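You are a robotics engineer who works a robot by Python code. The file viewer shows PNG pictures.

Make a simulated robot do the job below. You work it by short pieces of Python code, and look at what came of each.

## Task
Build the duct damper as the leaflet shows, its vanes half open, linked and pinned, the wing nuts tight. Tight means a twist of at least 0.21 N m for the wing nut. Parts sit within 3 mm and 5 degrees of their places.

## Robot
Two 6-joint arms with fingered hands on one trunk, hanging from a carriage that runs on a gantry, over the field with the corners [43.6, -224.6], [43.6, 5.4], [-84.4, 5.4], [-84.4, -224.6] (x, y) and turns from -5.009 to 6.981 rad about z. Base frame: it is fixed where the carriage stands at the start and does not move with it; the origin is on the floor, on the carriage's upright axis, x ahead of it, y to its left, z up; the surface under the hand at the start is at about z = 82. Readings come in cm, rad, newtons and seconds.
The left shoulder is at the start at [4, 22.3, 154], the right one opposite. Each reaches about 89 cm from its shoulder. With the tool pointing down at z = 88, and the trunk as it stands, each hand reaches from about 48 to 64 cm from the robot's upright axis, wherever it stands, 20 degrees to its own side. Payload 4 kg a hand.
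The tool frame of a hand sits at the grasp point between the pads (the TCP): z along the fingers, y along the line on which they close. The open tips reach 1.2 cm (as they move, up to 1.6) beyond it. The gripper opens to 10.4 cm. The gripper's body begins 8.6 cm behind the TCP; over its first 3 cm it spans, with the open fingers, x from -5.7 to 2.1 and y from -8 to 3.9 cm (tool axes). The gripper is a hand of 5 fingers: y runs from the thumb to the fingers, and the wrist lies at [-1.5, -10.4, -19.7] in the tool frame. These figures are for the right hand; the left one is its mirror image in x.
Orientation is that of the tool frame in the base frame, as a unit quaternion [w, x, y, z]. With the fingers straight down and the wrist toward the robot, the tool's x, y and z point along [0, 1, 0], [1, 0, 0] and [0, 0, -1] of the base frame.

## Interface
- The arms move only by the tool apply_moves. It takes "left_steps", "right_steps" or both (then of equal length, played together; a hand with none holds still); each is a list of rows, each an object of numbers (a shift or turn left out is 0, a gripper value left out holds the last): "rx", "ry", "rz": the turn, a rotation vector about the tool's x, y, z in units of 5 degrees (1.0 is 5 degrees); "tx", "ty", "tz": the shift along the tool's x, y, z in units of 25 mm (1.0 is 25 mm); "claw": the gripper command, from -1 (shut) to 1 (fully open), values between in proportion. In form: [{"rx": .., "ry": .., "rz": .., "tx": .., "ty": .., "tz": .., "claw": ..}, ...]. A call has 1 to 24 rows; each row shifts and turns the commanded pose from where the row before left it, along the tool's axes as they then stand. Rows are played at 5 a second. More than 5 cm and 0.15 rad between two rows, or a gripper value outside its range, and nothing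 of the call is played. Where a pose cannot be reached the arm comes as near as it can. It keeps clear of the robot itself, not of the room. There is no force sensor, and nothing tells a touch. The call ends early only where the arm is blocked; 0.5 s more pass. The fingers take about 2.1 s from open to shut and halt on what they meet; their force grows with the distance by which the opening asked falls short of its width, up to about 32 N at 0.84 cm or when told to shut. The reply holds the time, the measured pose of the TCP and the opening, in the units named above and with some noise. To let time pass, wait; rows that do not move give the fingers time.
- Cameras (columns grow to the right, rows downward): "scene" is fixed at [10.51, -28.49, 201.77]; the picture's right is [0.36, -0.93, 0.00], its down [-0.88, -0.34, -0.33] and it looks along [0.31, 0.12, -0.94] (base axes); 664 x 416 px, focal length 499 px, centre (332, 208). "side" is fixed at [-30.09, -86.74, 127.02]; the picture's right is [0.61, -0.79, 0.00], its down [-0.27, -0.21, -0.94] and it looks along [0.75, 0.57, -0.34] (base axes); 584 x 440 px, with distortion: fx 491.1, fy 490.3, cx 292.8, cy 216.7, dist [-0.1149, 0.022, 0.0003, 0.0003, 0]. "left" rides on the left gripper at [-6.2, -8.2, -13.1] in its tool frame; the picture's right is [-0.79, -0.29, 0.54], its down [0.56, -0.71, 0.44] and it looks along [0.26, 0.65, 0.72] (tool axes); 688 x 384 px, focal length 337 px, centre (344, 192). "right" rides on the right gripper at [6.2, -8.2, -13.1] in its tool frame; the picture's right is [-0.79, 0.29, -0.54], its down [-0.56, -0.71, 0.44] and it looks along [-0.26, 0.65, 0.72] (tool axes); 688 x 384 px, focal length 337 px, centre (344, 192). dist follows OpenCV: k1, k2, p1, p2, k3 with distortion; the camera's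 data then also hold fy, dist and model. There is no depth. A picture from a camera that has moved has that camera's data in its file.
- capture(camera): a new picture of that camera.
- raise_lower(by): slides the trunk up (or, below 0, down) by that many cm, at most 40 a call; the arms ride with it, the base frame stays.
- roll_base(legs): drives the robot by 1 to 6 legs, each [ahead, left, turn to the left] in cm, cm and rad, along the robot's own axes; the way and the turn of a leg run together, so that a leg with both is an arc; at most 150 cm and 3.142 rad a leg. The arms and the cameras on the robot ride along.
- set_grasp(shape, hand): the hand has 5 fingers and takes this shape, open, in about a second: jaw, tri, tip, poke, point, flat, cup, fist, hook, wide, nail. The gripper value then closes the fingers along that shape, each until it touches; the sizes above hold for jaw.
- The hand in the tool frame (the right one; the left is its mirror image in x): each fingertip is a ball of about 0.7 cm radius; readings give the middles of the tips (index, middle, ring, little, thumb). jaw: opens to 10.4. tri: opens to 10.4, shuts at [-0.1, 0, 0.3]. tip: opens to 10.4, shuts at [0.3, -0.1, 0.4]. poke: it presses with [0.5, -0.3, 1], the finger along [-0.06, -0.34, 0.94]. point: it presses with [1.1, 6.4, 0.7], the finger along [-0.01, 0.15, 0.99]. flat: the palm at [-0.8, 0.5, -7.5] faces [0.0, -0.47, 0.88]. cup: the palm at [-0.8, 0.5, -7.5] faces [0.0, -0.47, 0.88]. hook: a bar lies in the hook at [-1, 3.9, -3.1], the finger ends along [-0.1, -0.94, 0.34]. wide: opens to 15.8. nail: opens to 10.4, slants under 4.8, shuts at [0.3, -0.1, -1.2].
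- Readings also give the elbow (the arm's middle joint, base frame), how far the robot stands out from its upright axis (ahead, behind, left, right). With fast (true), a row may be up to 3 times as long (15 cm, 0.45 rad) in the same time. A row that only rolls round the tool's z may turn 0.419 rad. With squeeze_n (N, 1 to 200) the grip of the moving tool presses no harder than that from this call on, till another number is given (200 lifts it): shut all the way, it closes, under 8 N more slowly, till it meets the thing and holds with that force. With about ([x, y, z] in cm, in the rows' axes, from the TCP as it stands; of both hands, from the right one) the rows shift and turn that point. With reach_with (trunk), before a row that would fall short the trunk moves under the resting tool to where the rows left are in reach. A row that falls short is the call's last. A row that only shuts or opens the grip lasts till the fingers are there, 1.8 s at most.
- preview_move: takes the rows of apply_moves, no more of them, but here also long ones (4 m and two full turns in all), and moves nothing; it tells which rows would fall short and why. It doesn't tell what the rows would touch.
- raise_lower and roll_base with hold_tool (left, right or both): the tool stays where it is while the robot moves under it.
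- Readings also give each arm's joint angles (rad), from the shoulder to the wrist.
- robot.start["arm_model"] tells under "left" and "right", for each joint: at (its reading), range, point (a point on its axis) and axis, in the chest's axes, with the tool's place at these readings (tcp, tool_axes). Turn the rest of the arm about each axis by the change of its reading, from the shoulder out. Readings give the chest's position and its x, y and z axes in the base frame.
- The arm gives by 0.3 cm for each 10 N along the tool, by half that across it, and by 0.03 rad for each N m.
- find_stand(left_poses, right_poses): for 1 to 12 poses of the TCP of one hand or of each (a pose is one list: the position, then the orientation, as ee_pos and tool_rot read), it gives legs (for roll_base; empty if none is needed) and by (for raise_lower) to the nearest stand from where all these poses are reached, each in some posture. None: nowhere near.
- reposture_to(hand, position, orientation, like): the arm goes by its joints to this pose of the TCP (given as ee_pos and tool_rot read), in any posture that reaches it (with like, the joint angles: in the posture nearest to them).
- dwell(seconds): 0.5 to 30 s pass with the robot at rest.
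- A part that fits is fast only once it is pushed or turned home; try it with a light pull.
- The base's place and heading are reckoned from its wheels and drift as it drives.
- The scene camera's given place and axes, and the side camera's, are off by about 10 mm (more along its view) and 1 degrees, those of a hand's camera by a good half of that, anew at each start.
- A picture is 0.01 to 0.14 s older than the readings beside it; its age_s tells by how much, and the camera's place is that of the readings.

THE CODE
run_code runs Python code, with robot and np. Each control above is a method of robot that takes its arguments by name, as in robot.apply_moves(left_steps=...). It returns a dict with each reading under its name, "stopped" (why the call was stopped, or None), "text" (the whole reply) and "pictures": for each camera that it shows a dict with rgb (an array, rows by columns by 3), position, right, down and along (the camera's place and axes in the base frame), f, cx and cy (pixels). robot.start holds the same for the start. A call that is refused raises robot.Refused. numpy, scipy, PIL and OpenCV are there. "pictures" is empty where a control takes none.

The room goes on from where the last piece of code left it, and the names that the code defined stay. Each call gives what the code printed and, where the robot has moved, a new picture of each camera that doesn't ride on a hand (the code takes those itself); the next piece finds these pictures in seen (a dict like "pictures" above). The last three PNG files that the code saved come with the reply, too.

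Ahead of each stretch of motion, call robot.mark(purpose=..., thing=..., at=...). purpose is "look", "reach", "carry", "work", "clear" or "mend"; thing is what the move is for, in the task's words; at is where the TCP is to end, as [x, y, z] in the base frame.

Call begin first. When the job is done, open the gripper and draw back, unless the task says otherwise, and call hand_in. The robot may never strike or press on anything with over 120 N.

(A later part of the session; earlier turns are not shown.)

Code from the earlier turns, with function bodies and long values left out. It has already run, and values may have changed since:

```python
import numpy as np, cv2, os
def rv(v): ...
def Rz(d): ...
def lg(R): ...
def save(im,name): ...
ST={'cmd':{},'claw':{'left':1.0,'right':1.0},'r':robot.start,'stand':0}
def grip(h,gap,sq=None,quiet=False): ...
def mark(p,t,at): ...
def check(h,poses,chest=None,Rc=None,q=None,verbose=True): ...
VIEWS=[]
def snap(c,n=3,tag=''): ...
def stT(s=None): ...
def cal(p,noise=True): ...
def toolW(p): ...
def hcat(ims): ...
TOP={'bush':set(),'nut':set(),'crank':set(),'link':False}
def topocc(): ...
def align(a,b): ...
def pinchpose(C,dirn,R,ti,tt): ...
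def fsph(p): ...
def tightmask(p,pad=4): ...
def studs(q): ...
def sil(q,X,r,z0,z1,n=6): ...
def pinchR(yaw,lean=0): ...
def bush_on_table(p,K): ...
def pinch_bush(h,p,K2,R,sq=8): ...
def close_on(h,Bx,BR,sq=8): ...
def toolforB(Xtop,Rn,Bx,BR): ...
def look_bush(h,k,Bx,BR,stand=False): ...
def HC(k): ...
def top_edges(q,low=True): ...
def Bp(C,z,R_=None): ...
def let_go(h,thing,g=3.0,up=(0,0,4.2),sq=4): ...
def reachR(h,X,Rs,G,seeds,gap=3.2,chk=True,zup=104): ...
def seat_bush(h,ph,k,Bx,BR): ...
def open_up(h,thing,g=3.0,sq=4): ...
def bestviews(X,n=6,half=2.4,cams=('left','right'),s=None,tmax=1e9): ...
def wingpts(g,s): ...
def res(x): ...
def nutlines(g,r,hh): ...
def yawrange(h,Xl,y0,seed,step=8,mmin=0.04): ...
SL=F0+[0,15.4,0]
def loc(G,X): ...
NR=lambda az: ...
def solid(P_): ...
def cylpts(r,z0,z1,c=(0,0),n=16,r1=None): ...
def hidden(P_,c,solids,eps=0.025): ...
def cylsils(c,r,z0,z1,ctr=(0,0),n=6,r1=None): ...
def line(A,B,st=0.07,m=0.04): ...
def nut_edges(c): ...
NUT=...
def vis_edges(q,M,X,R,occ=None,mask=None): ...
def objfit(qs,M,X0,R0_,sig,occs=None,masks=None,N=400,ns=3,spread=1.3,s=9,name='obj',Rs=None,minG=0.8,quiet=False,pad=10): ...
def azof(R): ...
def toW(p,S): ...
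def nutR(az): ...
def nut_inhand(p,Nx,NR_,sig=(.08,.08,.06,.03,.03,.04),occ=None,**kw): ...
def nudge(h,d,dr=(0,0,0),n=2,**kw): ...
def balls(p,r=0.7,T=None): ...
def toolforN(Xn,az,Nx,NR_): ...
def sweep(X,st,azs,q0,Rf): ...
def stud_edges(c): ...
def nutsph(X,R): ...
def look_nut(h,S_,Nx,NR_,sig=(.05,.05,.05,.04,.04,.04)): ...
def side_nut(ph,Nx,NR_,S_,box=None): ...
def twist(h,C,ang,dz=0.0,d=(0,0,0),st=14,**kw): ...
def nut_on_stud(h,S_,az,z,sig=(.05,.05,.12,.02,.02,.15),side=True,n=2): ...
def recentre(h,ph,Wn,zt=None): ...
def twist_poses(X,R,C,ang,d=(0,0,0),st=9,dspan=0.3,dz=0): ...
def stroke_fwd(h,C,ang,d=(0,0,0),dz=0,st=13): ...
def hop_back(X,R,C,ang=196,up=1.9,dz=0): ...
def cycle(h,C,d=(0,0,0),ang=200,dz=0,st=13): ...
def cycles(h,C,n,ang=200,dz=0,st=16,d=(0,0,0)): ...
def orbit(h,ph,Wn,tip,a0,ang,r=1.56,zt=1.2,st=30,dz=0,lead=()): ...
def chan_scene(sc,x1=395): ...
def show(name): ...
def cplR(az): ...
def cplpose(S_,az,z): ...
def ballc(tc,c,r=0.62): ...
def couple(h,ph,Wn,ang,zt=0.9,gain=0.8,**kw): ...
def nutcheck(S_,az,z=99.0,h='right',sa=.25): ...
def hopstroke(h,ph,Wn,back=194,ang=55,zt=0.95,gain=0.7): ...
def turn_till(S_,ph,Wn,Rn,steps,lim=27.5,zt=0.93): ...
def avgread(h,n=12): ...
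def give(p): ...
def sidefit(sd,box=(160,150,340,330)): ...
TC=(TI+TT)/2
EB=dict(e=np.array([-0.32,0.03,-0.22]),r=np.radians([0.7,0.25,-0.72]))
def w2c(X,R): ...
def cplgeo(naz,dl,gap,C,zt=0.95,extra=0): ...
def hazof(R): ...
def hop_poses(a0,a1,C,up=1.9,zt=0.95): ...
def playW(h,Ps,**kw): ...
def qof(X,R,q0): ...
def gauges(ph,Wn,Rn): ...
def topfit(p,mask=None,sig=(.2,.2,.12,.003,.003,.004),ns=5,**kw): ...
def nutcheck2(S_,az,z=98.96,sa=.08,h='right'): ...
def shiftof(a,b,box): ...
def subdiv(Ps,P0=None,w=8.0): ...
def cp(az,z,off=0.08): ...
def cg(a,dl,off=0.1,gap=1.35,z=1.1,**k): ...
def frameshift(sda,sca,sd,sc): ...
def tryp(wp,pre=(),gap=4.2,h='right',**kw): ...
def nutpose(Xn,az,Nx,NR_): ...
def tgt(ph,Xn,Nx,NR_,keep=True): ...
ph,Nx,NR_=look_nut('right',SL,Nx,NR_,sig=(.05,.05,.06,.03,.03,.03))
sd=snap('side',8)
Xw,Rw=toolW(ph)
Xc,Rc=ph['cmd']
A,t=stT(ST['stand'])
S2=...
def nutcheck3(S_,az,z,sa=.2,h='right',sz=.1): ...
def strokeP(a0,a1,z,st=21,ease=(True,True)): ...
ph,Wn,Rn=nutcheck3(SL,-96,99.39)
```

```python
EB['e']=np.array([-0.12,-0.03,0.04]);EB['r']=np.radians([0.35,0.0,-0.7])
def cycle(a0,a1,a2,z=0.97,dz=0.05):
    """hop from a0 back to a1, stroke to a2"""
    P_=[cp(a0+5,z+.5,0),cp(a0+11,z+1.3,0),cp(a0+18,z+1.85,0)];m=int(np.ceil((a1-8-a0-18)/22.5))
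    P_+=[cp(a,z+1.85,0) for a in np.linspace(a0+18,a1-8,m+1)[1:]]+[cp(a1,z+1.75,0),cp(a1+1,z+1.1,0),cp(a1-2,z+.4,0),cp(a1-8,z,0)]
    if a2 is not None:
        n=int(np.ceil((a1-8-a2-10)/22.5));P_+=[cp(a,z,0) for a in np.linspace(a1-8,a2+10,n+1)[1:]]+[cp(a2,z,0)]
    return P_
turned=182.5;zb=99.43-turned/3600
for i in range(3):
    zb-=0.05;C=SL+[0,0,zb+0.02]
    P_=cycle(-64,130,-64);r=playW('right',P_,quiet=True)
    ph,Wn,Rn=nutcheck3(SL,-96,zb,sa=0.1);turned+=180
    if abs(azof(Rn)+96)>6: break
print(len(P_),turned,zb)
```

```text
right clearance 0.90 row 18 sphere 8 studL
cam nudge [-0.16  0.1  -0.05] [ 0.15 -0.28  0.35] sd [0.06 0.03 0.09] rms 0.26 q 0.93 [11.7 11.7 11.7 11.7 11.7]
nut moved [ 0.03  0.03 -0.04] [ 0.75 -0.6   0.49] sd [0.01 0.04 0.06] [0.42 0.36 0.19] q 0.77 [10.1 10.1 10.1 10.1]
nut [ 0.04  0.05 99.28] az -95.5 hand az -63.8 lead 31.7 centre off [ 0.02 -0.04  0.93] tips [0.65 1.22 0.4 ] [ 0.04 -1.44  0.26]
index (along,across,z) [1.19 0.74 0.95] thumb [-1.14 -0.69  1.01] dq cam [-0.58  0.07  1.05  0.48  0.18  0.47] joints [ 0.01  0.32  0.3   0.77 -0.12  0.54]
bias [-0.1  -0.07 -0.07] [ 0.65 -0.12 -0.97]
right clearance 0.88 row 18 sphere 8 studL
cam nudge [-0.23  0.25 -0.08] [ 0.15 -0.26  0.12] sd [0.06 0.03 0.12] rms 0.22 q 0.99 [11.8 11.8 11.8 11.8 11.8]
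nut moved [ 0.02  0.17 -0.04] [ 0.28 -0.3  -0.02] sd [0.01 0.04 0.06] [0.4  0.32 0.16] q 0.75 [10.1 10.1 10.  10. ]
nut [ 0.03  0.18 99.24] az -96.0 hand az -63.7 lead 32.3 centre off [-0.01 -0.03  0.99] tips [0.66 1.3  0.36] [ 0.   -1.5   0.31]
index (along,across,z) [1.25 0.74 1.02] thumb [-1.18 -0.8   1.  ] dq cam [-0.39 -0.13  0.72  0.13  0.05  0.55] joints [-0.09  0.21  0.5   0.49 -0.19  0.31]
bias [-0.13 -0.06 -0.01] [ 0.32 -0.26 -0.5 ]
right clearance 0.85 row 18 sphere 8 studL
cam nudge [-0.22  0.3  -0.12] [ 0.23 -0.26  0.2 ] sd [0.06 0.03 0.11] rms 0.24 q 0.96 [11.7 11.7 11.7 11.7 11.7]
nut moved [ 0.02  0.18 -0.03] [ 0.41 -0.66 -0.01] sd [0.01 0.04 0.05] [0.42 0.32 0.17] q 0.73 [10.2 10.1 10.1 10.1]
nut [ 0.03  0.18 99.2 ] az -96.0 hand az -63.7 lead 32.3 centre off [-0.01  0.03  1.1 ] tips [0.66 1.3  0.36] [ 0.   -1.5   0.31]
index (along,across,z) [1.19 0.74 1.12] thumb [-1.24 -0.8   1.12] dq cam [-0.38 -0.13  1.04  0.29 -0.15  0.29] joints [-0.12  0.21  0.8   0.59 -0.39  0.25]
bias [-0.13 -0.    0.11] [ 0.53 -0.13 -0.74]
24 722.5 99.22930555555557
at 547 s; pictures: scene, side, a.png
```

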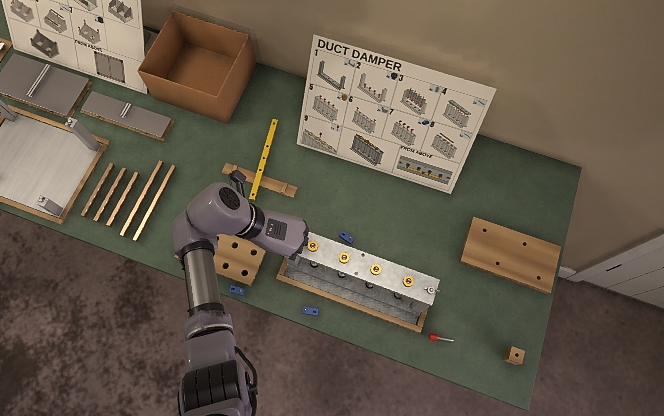

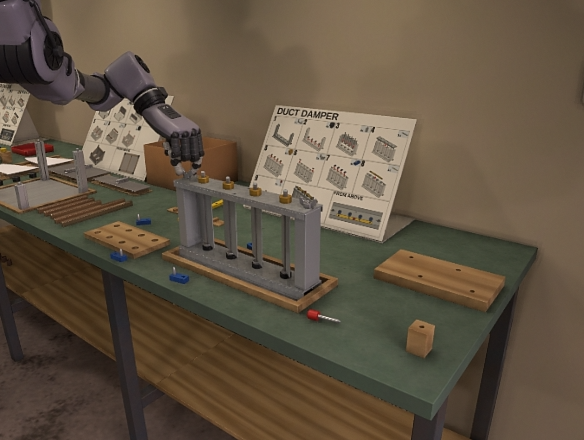

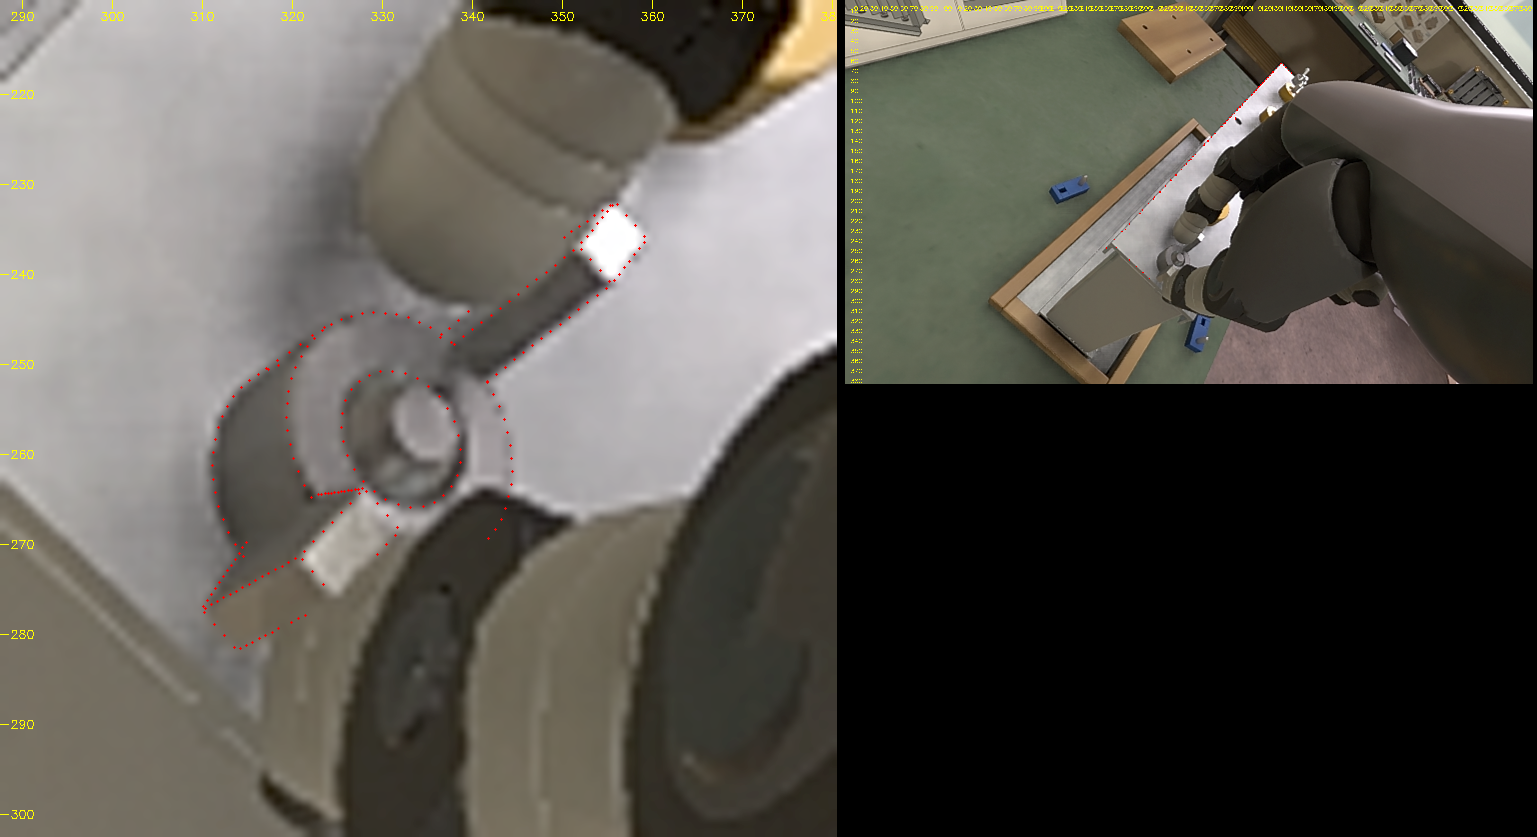

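```python
def leadof(ph,Rn): return (hazof(toolW(ph)[1])-azof(Rn))%180
for i in range(4):
    zb-=0.05;C=SL+[0,0,zb+0.03]
    P_=cycle(-64,130,-64);r=playW('right',P_,quiet=True)
    ph,Wn,Rn=nutcheck3(SL,-96,zb,sa=0.1);turned+=180
    if not 29<leadof(ph,Rn)<38: break
print(turned,zb)
```

```text
right clearance 0.82 row 18 sphere 8 studL
cam nudge [-0.12  0.19 -0.01] [ 0.13 -0.3   0.18] sd [0.06 0.03 0.09] rms 0.27 q 0.91 [11.8 11.8 11.8 11.8 11.8]
nut moved [ 0.02  0.14 -0.08] [ 0.17 -0.75 -1.14] sd [0.01 0.04 0.06] [0.4  0.32 0.17] q 0.72 [10.1 10.1 10.1 10.1]
nut [ 0.03  0.15 99.1 ] az -97.1 hand az -63.8 lead 33.3 centre off [-0.05  0.01  1.1 ] tips [0.66 1.3  0.36] [ 0.   -1.5   0.31]
index (along,across,z) [1.2  0.72 1.13] thumb [-1.2  -0.86  1.12] dq cam [-0.36 -0.12  0.86  0.28 -0.2   0.45] joints [-0.17  0.22  0.76  0.7  -0.33  0.19]
bias [-0.18 -0.02  0.05] [ 0.52 -0.02 -0.75]
right clearance 0.83 row 18 sphere 8 studL
cam nudge [-0.12  0.24 -0.06] [ 0.11 -0.24  0.18] sd [0.06 0.03 0.1 ] rms 0.23 q 0.93 [11.8 11.8 11.8 11.8 11.6]
nut moved [ 0.02  0.15 -0.07] [ 0.42 -0.5  -2.37] sd [0.01 0.04 0.06] [0.4  0.31 0.16] q 0.78 [10.4 10.4 10.4 10.4]
nut [ 0.03  0.16 99.06] az -98.4 hand az -63.7 lead 34.6 centre off [-0.03 -0.02  1.2 ] tips [0.66 1.3  0.36] [-0.05 -1.39  0.32]
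index (along,across,z) [1.22 0.77 1.23] thumb [-1.03 -0.87  1.22] dq cam [-0.62 -0.12  1.51  0.24 -0.23  0.27] joints [-0.41  0.21  1.27  0.46 -0.41  0.13]
bias [-0.16 -0.06  0.17] [ 0.57 -0.47 -0.5 ]
right clearance 0.89 row 18 sphere 8 studL
cam nudge [-0.14  0.38 -0.05] [ 0.14 -0.29  0.12] sd [0.06 0.03 0.1 ] rms 0.27 q 0.95 [11.8 11.8 11.8 11.7 11.7]
nut moved [ 0.01  0.18 -0.02] [ 0.17 -0.73 -1.66] sd [0.01 0.04 0.06] [0.39 0.31 0.17] q 0.72 [10.  10.  10.   9.9]
nut [ 0.02  0.18 99.06] az -97.7 hand az -64.0 lead 33.6 centre off [-0.03  0.02  1.24] tips [0.66 1.3  0.36] [ 0.   -1.56  0.27]
index (along,across,z) [1.19 0.74 1.27] thumb [-1.26 -0.87  1.31] dq cam [-0.54 -0.13  1.64  0.45 -0.48  0.39] joints [-0.31  0.22  1.23  0.75 -0.61  0.24]
bias [-0.16 -0.01  0.26] [ 0.66 -0.23 -0.97]
right clearance 0.89 row 22 sphere 5 S1
cam nudge [-0.18  0.27  0.04] [ 0.13 -0.26  0.13] sd [0.05 0.03 0.09] rms 0.21 q 0.94 [11.9 11.9 11.9 11.9 11.9]
nut moved [ 0.01  0.18 -0.02] [ 0.42 -0.79 -3.83] sd [0.01 0.04 0.06] [0.42 0.32 0.17] q 0.72 [10.   9.9  9.9  9.9]
nut [ 0.03  0.19 99.01] az -99.8 hand az -63.9 lead 36.0 centre off [-0.1  -0.01  1.17] tips [0.71 1.19 0.38] [-0.07 -1.47  0.26]
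index (along,across,z) [1.1  0.69 1.19] thumb [-1.08 -1.01  1.25] dq cam [-0.62 -0.13  1.64  0.45 -0.43  0.22] joints [-0.47  0.22  1.38  0.74 -0.47  0.1 ]
bias [-0.22 -0.04  0.19] [ 0.66 -0.23 -0.63]
1442.5 99.02930555555558
at 568 s; pictures: scene, side, a.png
```

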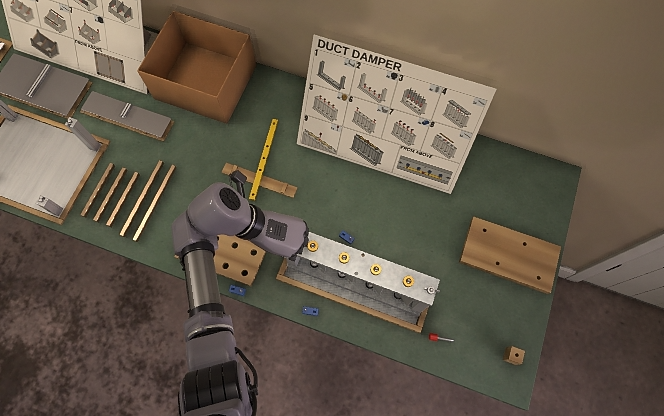

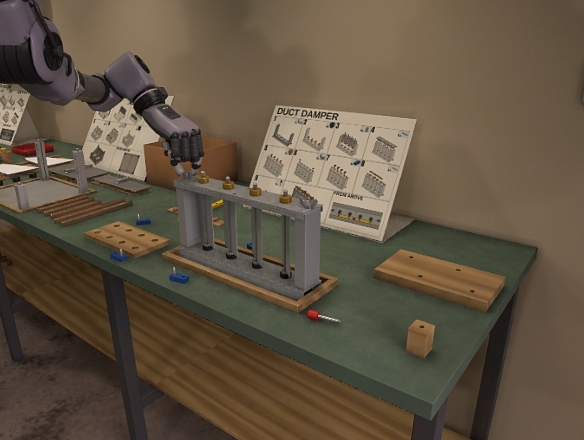

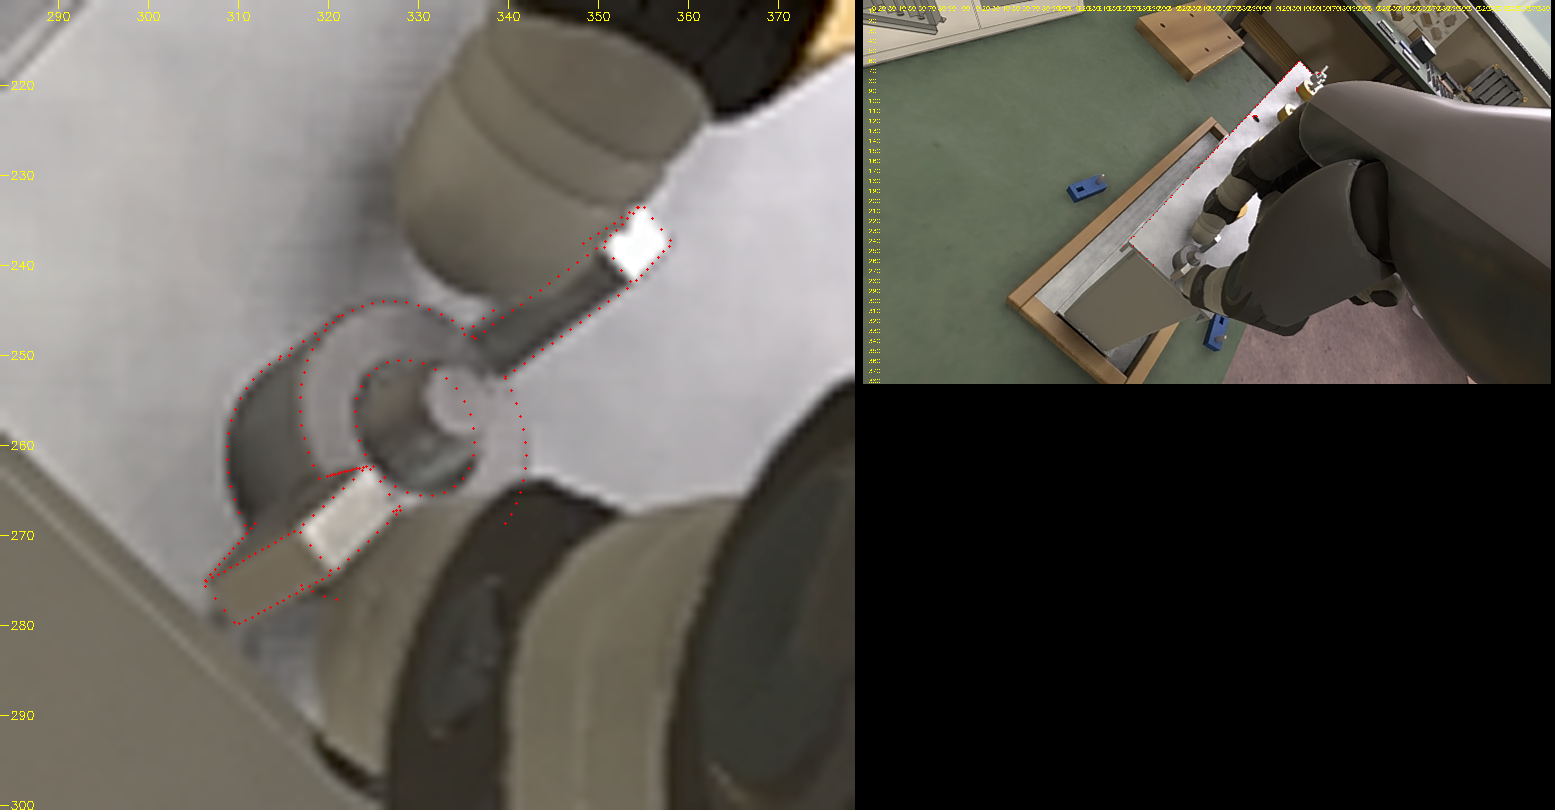

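```python
EB['e']=np.array([-0.16,-0.02,0.13])
zb-=0.05;C=SL+[0,0,zb+0.03]
r=playW('right',cycle(-64,127,-64,z=1.0),quiet=True)
ph,Wn,Rn=nutcheck3(SL,-95,zb,sa=0.12);turned+=180
sd1,sc1=snap('side',6),snap('scene',6)
```

```text
right clearance 0.82 row 18 sphere 8 studL
cam nudge [-0.14  0.19 -0.04] [ 0.08 -0.29  0.02] sd [0.06 0.04 0.12] rms 0.29 q 0.99 [11.7 11.7 11.7 11.7 11.7]
nut moved [0.02 0.21 0.03] [ 0.21 -0.86 15.79] sd [0.01 0.04 0.06] [0.43 0.43 0.28] q 0.78 [9.3 9.3 9.3 6.9]
nut [ 0.04  0.22 99.01] az -79.2 hand az -63.6 lead 15.6 centre off [0.14 0.05 1.09] tips [0.68 1.3  0.42] [-0.35 -1.68  0.23]
index (along,across,z) [1.36 0.52 1.11] thumb [-1.58 -0.61  1.18] dq cam [-0.17 -0.14  0.87  0.23 -0.15  0.27] joints [-0.21  0.07  1.08  0.53 -0.46 -0.25]
bias [-0.02  0.03  0.21] [ 0.54 -0.24 -0.39]
at 576 s; pictures: scene, side, a.png
```

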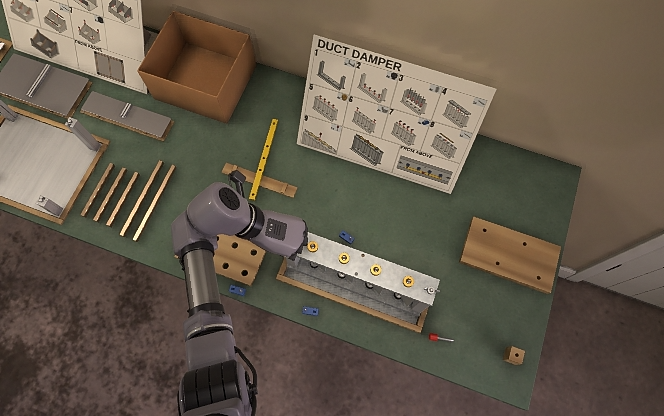

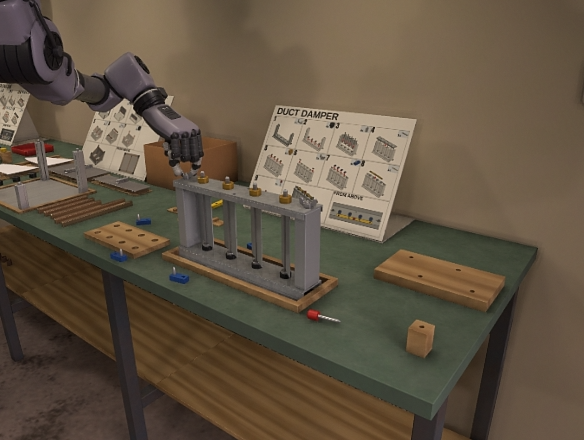

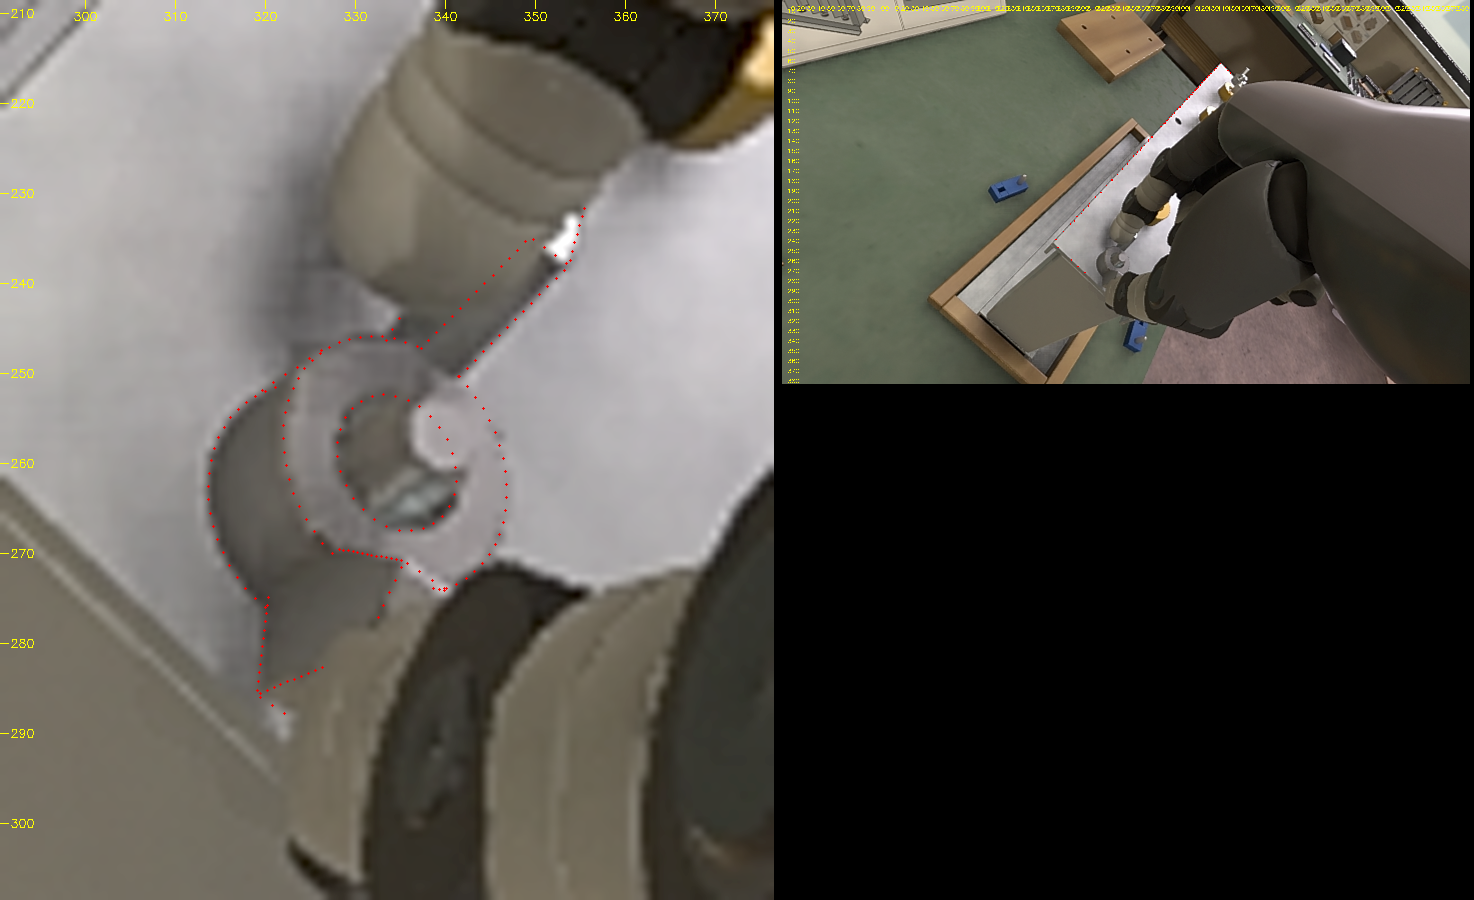

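```python
nz=-79.2;C=SL+[0,0,98.97];EB['e']=np.array([-0.16,-0.02,0.1])
P_=[cp(-57,1.05,0),cp(-49,1.05,0),cp(-43,1.3,0)]+cycle(-44,142,None,z=1.05)[1:-1]+[cp(138,1.07,0.05)]
print([round(hazof(p[1])) for p in P_])
mark('work','wing nut',w2c(*P_[-1])[0])
r=playW('right',P_)
ph,Wn,Rn=nutcheck3(SL,100.8,98.97,sa=0.1)
sd,sc=snap('side',6),snap('scene',6)
ref_sd=[v for v in VIEWS if v['cam']=='side' and 513<v['t']<515][-1];ref_sc=[v for v in VIEWS if v['cam']=='scene' and 513<v['t']<515][-1]
print([shiftof(ref_sd,sd,b)[0] for b in [(182,205,200,240)]],[shiftof(sd1,sd,b)[0] for b in [(182,205,200,240),(296,222,322,280)]])
```

```text
[-57, -49, -43, -33, -26, -6, 14, 34, 54, 74, 94, 114, 134, 142, 143, 140, 138]
right clearance 0.72 row 2 sphere 8 studL
Traceback (most recent call last):
  File "code339", line 5, in <module>
    r=playW('right',P_)
Refused: row 4 steps farther than a row can; nothing moved
at 576 s; pictures: scene, side
```

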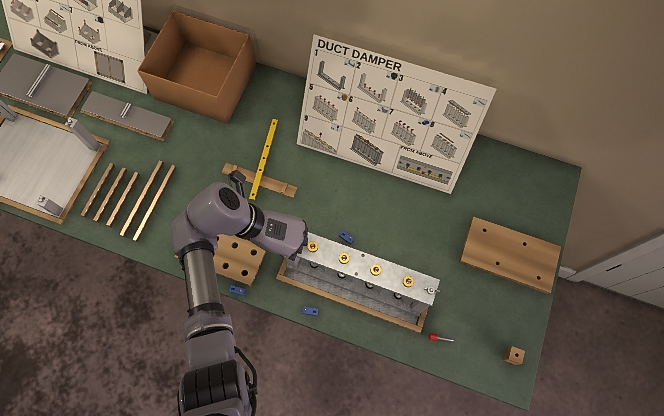

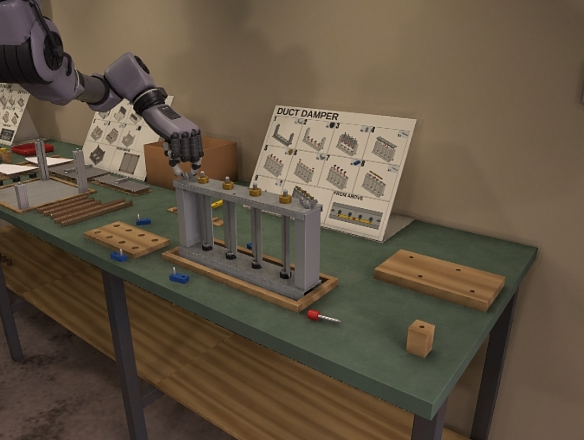

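```python
P_=[cp(-57,1.05,0),cp(-49,1.05,0),cp(-43,1.3,0)]+cycle(-46,142,None,z=1.05)[1:-1]+[cp(138,1.07,0.05)]
r=playW('right',P_)
ph,Wn,Rn=nutcheck3(SL,100.8,98.97,sa=0.1)
sd,sc=snap('side',6),snap('scene',6)
ref_sd=[v for v in VIEWS if v['cam']=='side' and 513<v['t']<515][-1];ref_sc=[v for v in VIEWS if v['cam']=='scene' and 513<v['t']<515][-1]
print([shiftof(ref_sd,sd,b)[0] for b in [(182,205,200,240)]],[shiftof(sd1,sd,b)[0] for b in [(182,205,200,240),(296,222,322,280)]])
```

```text
right clearance 0.72 row 2 sphere 8 studL
right t=580.4 pos [ 35.53 -10.39 100.55] err [-0.17 -0.2   0.22] rot err(deg) [ 0.49 -0.14 -0.83] gap 1.26 
cam nudge [ 0.17  0.28 -0.11] [ 0.1  -0.07  0.36] sd [0.06 0.05 0.04] rms 0.26 q 0.91 [11.5 11.1 11.1 11.1 11.1]
nut moved [ 0.    0.09 -0.02] [-0.11  0.34  0.24] sd [0.   0.05 0.06] [0.4  0.35 0.17] q 0.58 [9.2 9.2 9.2 9.1]
nut [-0.01  0.09 98.95] az 101.0 hand az 138.2 lead 37.2 centre off [-0.   -0.03  1.09] tips [0.68 1.3  0.42] [-0.01 -1.48  0.33]
index (along,across,z) [1.12 0.86 1.13] thumb [-1.15 -0.88  1.09] dq cam [-0.91  0.36  1.48  1.11  0.07  0.73] joints [-1.18  0.69  2.1   1.41  0.07  1.22]
bias [-0.13 -0.1   0.1 ] [ 0.49 -0.14 -0.83]
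[array([2.23, 3.12])] [array([-0.13,  0.11]), array([-0.18, -0.09])]
at 580 s; pictures: scene, side, a.png
```

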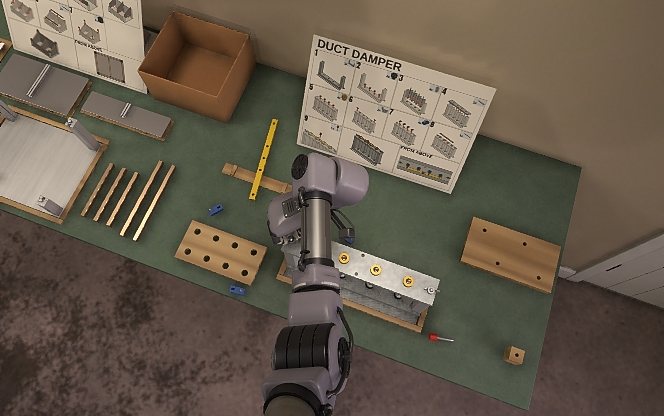

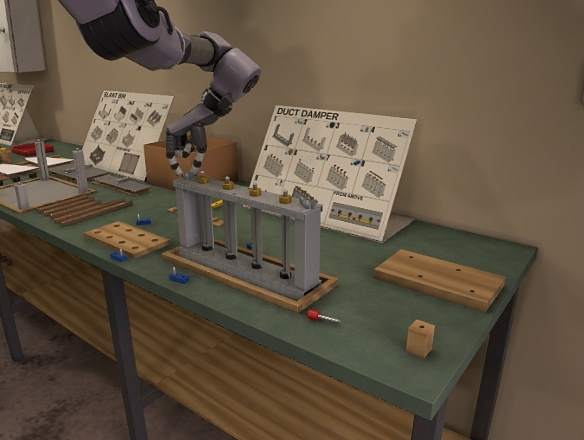

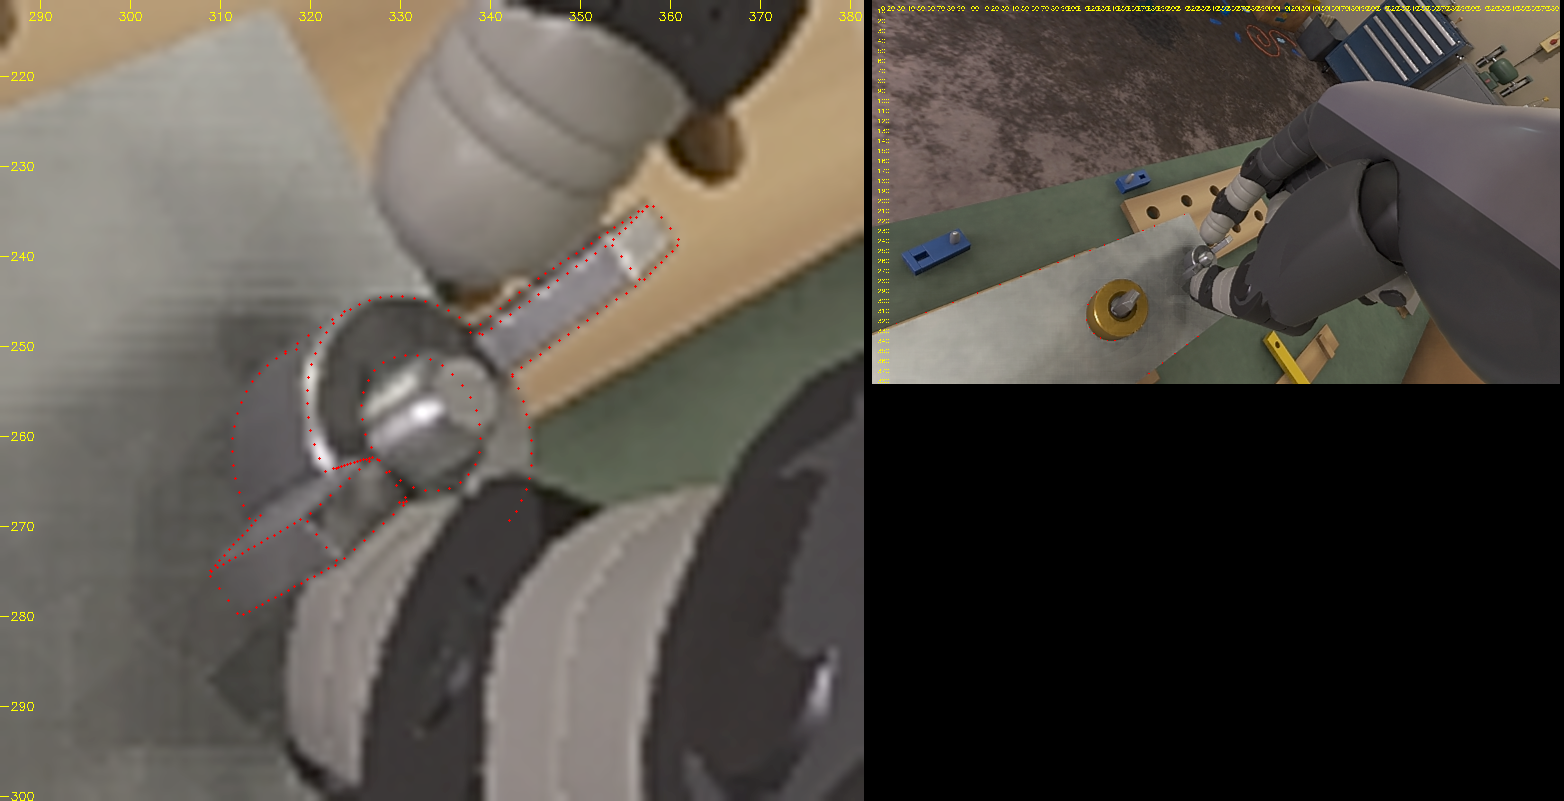

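```python
nz=101.0;EB['e']=np.array([-0.13,-0.06,0.1])
S2=subdiv([cg(nz,0.1,0.07),cg(nz,0.4,0.1),cg(nz-4,0.6,0.15),cg(nz-11,0.63,0.17),cg(nz-18.5,0.66,0.17),cg(nz-26,0.68,0.17),cg(nz-33,0.7,0.17),cg(nz-37,0.7,0.17)])
print([round(hazof(p[1])) for p in S2])
sd1,sc1=sd,sc
r=playW('right',S2)
ph,Wn,Rn=nutcheck3(SL,nz-30,98.97,sa=0.15)
sd,sc=snap('side',6),snap('scene',6)
print([shiftof(sd1,sd,b)[0] for b in [(182,205,200,240),(296,222,322,280)]],[shiftof(ref_sd,sd,b)[0] for b in [(176,195,204,250),(278,180,292,205)]])
```

```text
[131, 124, 120, 116, 108, 104, 100, 92, 85, 81]
right clearance 0.64 row 9 sphere 8 studL
right t=582.9 pos [ 35.48 -10.45 100.76] err [-0.07 -0.22  0.39] rot err(deg) [ 0.69 -0.12  0.07] gap 1.27 
cam nudge [-0.14  0.17 -0.03] [ 0.06  0.13 -0.1 ] sd [0.07 0.07 0.07] rms 0.31 q 0.75 [7.9 7.8 7.8 7.8 5.4]
nut moved [-0.06  0.03  0.09] [-0.35  0.65 -0.53] sd [0.04 0.03 0.06] [0.48 0.53 0.33] q 0.63 [8.3 8.3 8.3 8.3]
nut [-0.08  0.02 99.06] az 70.5 hand az 81.7 lead 11.3 centre off [-0.22  0.2   1.25] tips [0.68 1.3  0.42] [-0.61 -1.54  0.31]
index (along,across,z) [1.52 0.53 1.28] thumb [-1.36 -0.64  1.25] dq cam [-0.71  0.64  1.05  1.01  0.25  0.29] joints [-0.49  0.82  0.68  1.35  0.37 -0.07]
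bias [-0.09 -0.15  0.33] [ 0.69 -0.12  0.07]
[array([-0.02,  0.21]), array([0.01, 0.02])] [array([2.62, 1.37]), array([-2.09, -4.57])]
at 583 s; pictures: scene, side, a.png
```

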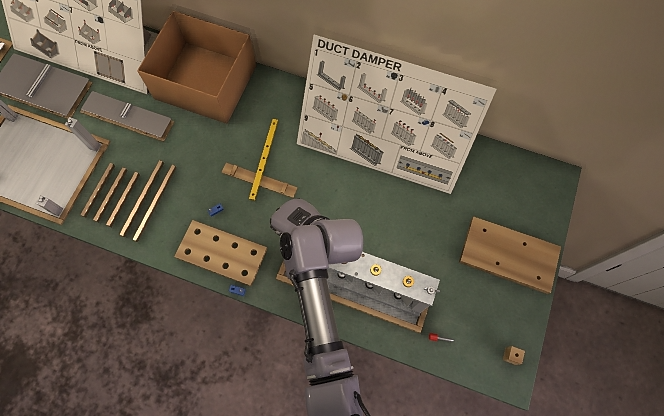

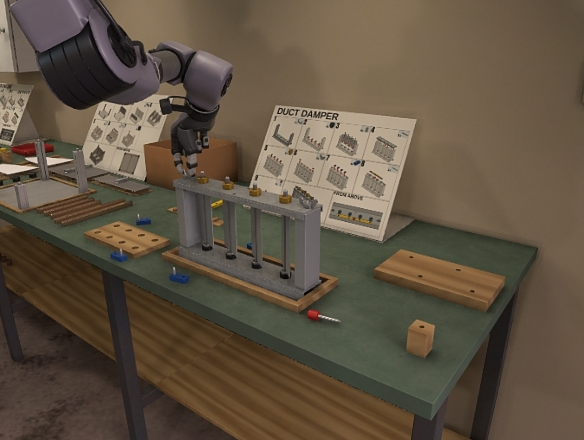

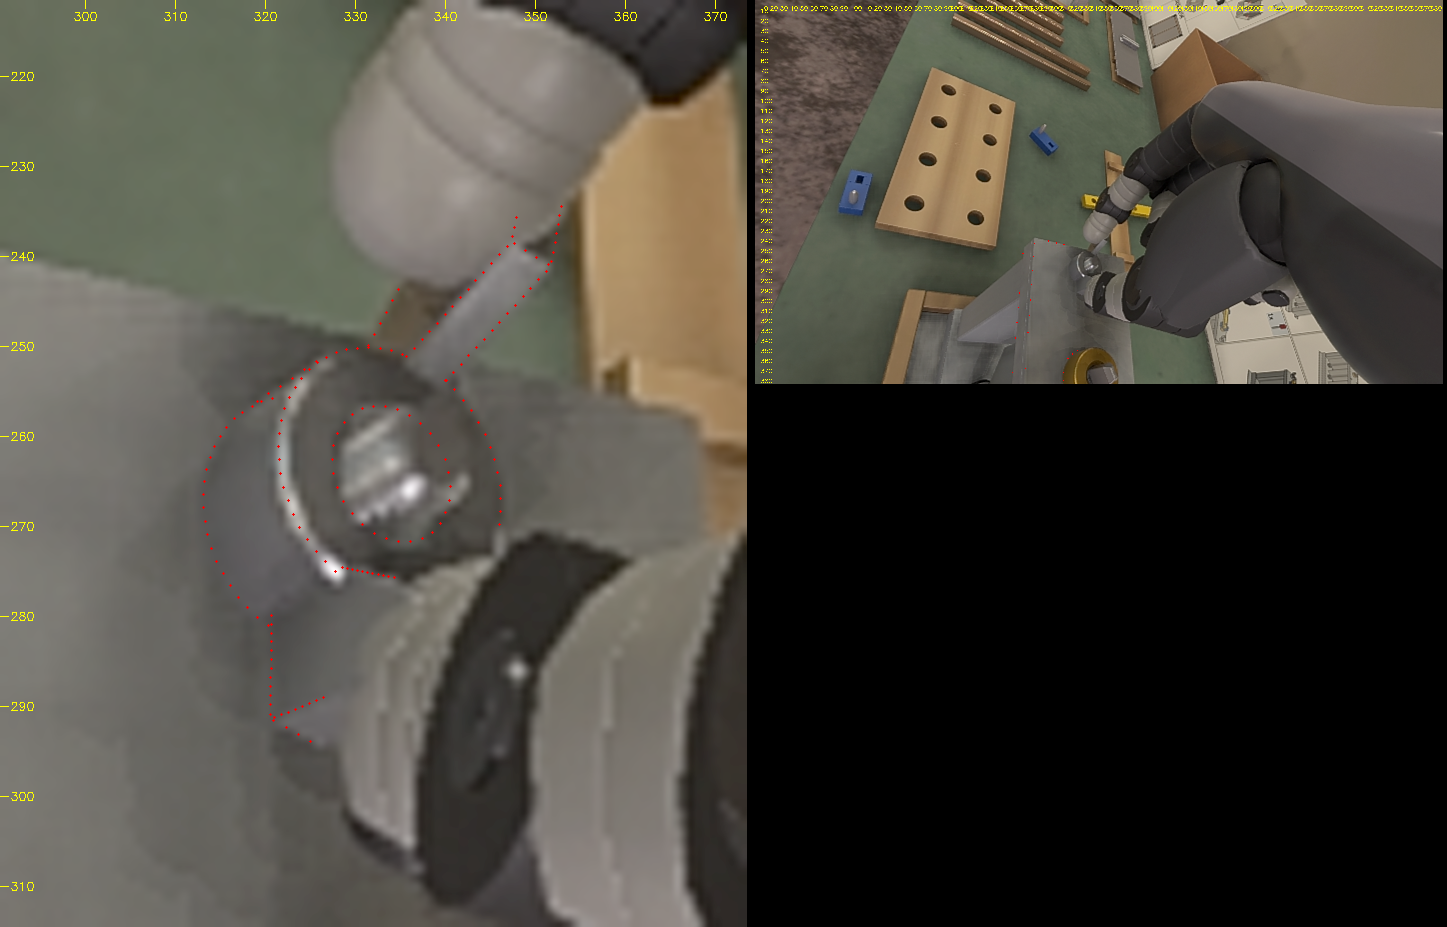

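```python
EB['e']=np.array([-0.12,-0.08,0.2])
S2=subdiv([cg(60,0.76,0.15),cg(53,0.8,0.15),cg(46,0.84,0.15),cg(39,0.87,0.15),cg(35,0.88,0.15)])
print([round(hazof(p[1])) for p in S2])
r=playW('right',S2)
ph,Wn,Rn=nutcheck3(SL,46,98.97,sa=0.15)
sd,sc=snap('side',6),snap('scene',6)
print([shiftof(sd1,sd,b)[0] for b in [(182,205,200,240),(296,222,322,280)]])
```

```text
[76, 68, 60, 52, 48]
right clearance 0.52 row 2 sphere 8 studL
right t=584.4 pos [ 36.04 -11.12 100.79] err [ 0.46 -0.89  0.52] rot err(deg) [-0.11 -0.74 -0.21] gap 1.2 
cam nudge [ 0.27  0.3  -0.17] [ 0.02 -0.    0.24] sd [0.06 0.07 0.06] rms 0.23 q 0.57 [6.7 6.7 6.7 6.7 6.2]
nut moved [-0.04  0.08  0.07] [-0.3   0.04 17.96] sd [0.03 0.   0.04] [0.41 0.5  0.36] q 0.59 [7.7 7.6 5.6 5.4]
nut [-0.04  0.08 99.04] az 64.0 hand az 49.0 lead 165.0 centre off [ 0.72 -0.3   1.26] tips [0.68 1.3  0.42] [-0.11 -1.07  0.19]
index (along,across,z) [ 1.42 -1.16  1.29] thumb [-1.03 -0.72  1.41] dq cam [-0.11  1.37  0.27  0.87  0.46  0.06] joints [-0.55  1.39  0.96  0.59  0.14  0.54]
bias [ 0.72 -0.82  0.42] [-0.11 -0.74 -0.21]
[array([-0.96,  0.95]), array([-0.52, -0.04])]
at 584 s; pictures: scene, side, a.png
```

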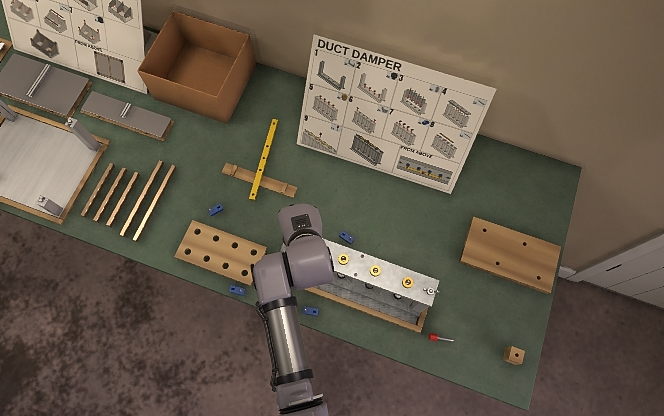

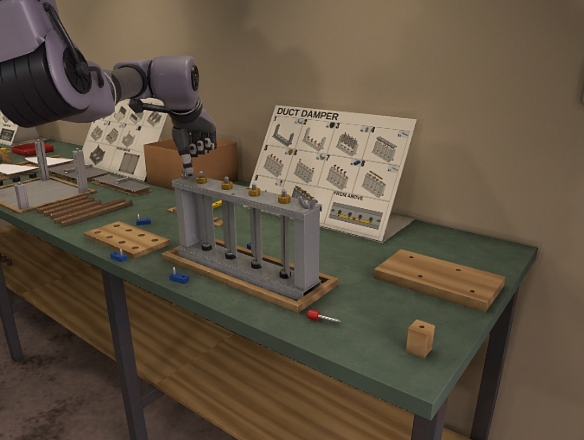

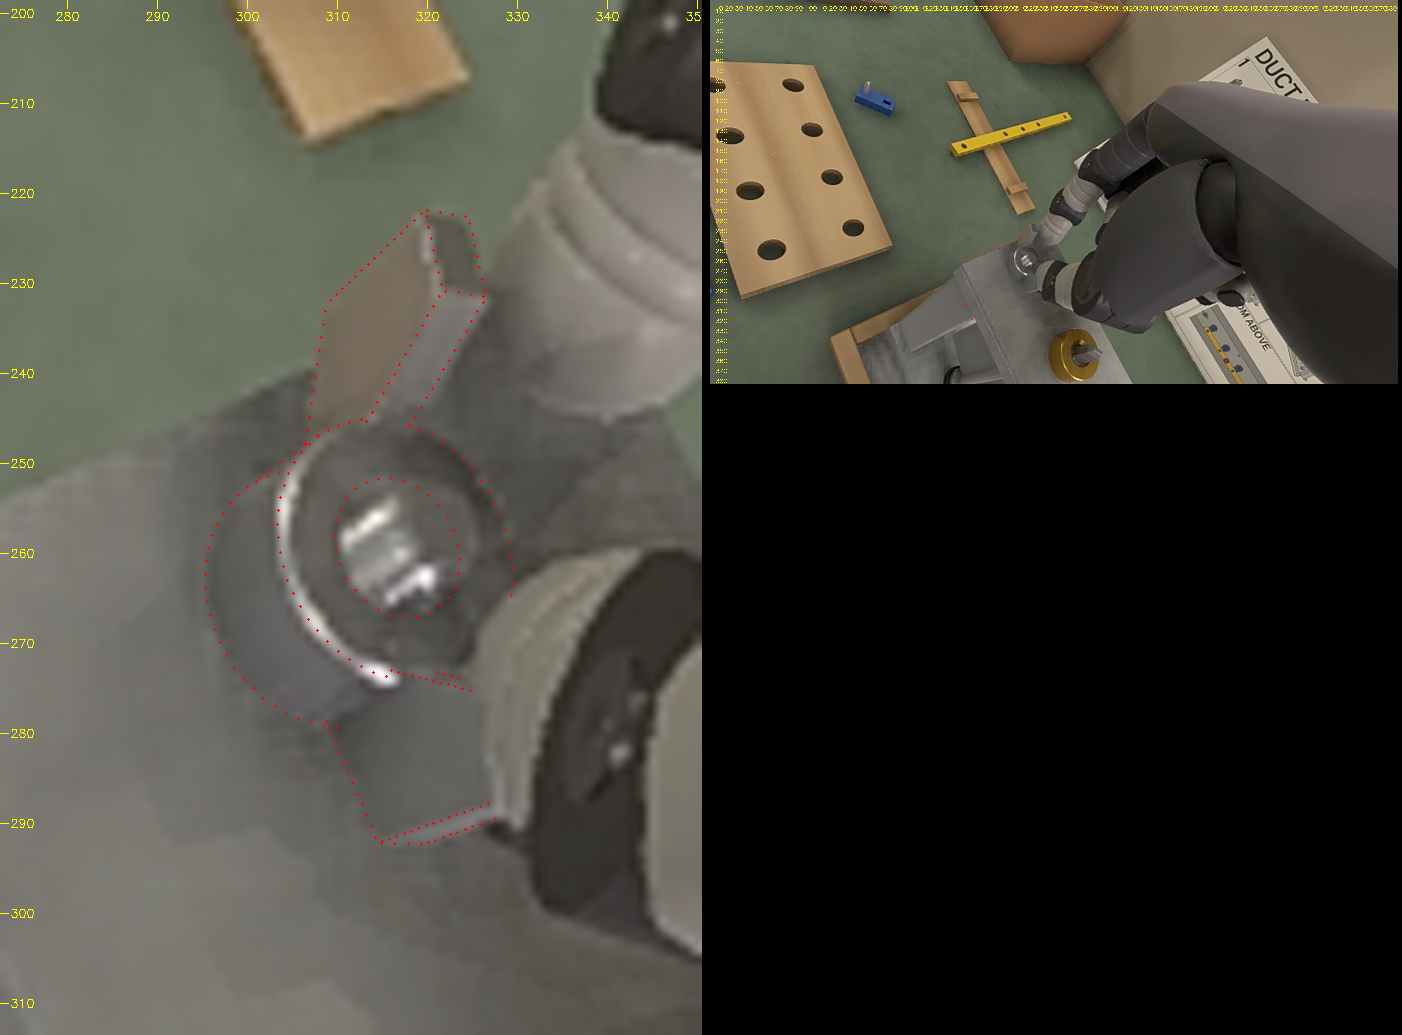

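```python
nz=64.0;EB['e']=np.array([-0.12,-0.06,0.15])
Xc,Rc=ST['cmd']['right'];A,t=stT(ST['stand']);Pn=(A@Xc+t+EB['e'],rv(EB['r'])@A@Rc);a0=hazof(Pn[1]);print(a0)
S2=[(Pn[0]+[0.55,-0.45,0.1],Pn[1]),(Pn[0]+[1.0,-0.75,0.35],Pn[1]),(Pn[0]+[1.1,-0.8,1.1],Pn[1]),(Pn[0]+[0.8,-0.6,1.9],Rz(3)@Pn[1]),cp(58,3.1,0),cp(78,3.1,0),cp(98,3.1,0),cp(113,3.1,0),cp(115,2.8,0),cp(114,2.2,0),cp(111,1.5,0),cp(108,1.1,0)]
mark('mend','wing nut',w2c(*S2[-1])[0])
r=playW('right',S2,gap={'right':1.05},gspan=(4/12,5/12),squeeze_n=3)
ph,Wn,Rn=nutcheck3(SL,nz,98.97,sa=0.1)
sd,sc=snap('side',6),snap('scene',6)
print([shiftof(sd1,sd,b)[0] for b in [(182,205,200,240),(296,222,322,280)]])
```

```text
48.25180526606086
right clearance 0.62 row 0 sphere 8 studL
right t=587.3 pos [ 35.66 -10.52 100.64] err [-0.13 -0.17  0.33] rot err(deg) [ 0.95  0.   -0.91] gap 0.94 
cam nudge [-0.11  0.22  0.01] [-0.03  0.13  0.09] sd [0.05 0.06 0.07] rms 0.27 q 0.74 [7.6 7.6 7.6 6.8 4.7]
nut moved [0.   0.11 0.06] [-1.28  0.68  0.64] sd [0.02 0.05 0.06] [0.55 0.38 0.14] q 0.73 [8.7 8.7 8.7 8.6]
nut [-0.01  0.08 99.03] az 64.6 hand az 107.9 lead 43.2 centre off [-0.08 -0.09  1.11] tips [0.53 1.24 0.43] [ 0.03 -1.35  0.29]
index (along,across,z) [0.89 0.97 1.15] thumb [-1.04 -0.88  1.14] dq cam [-0.99  0.61  1.26  1.28  0.69  0.99] joints [-0.94  0.72  1.13  1.37  0.87  0.91]
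bias [-0.19 -0.16  0.21] [ 0.95  0.   -0.91]
[array([-0.61,  1.15]), array([-0.19, -0.03])]
at 587 s; pictures: scene, side, a.png
```

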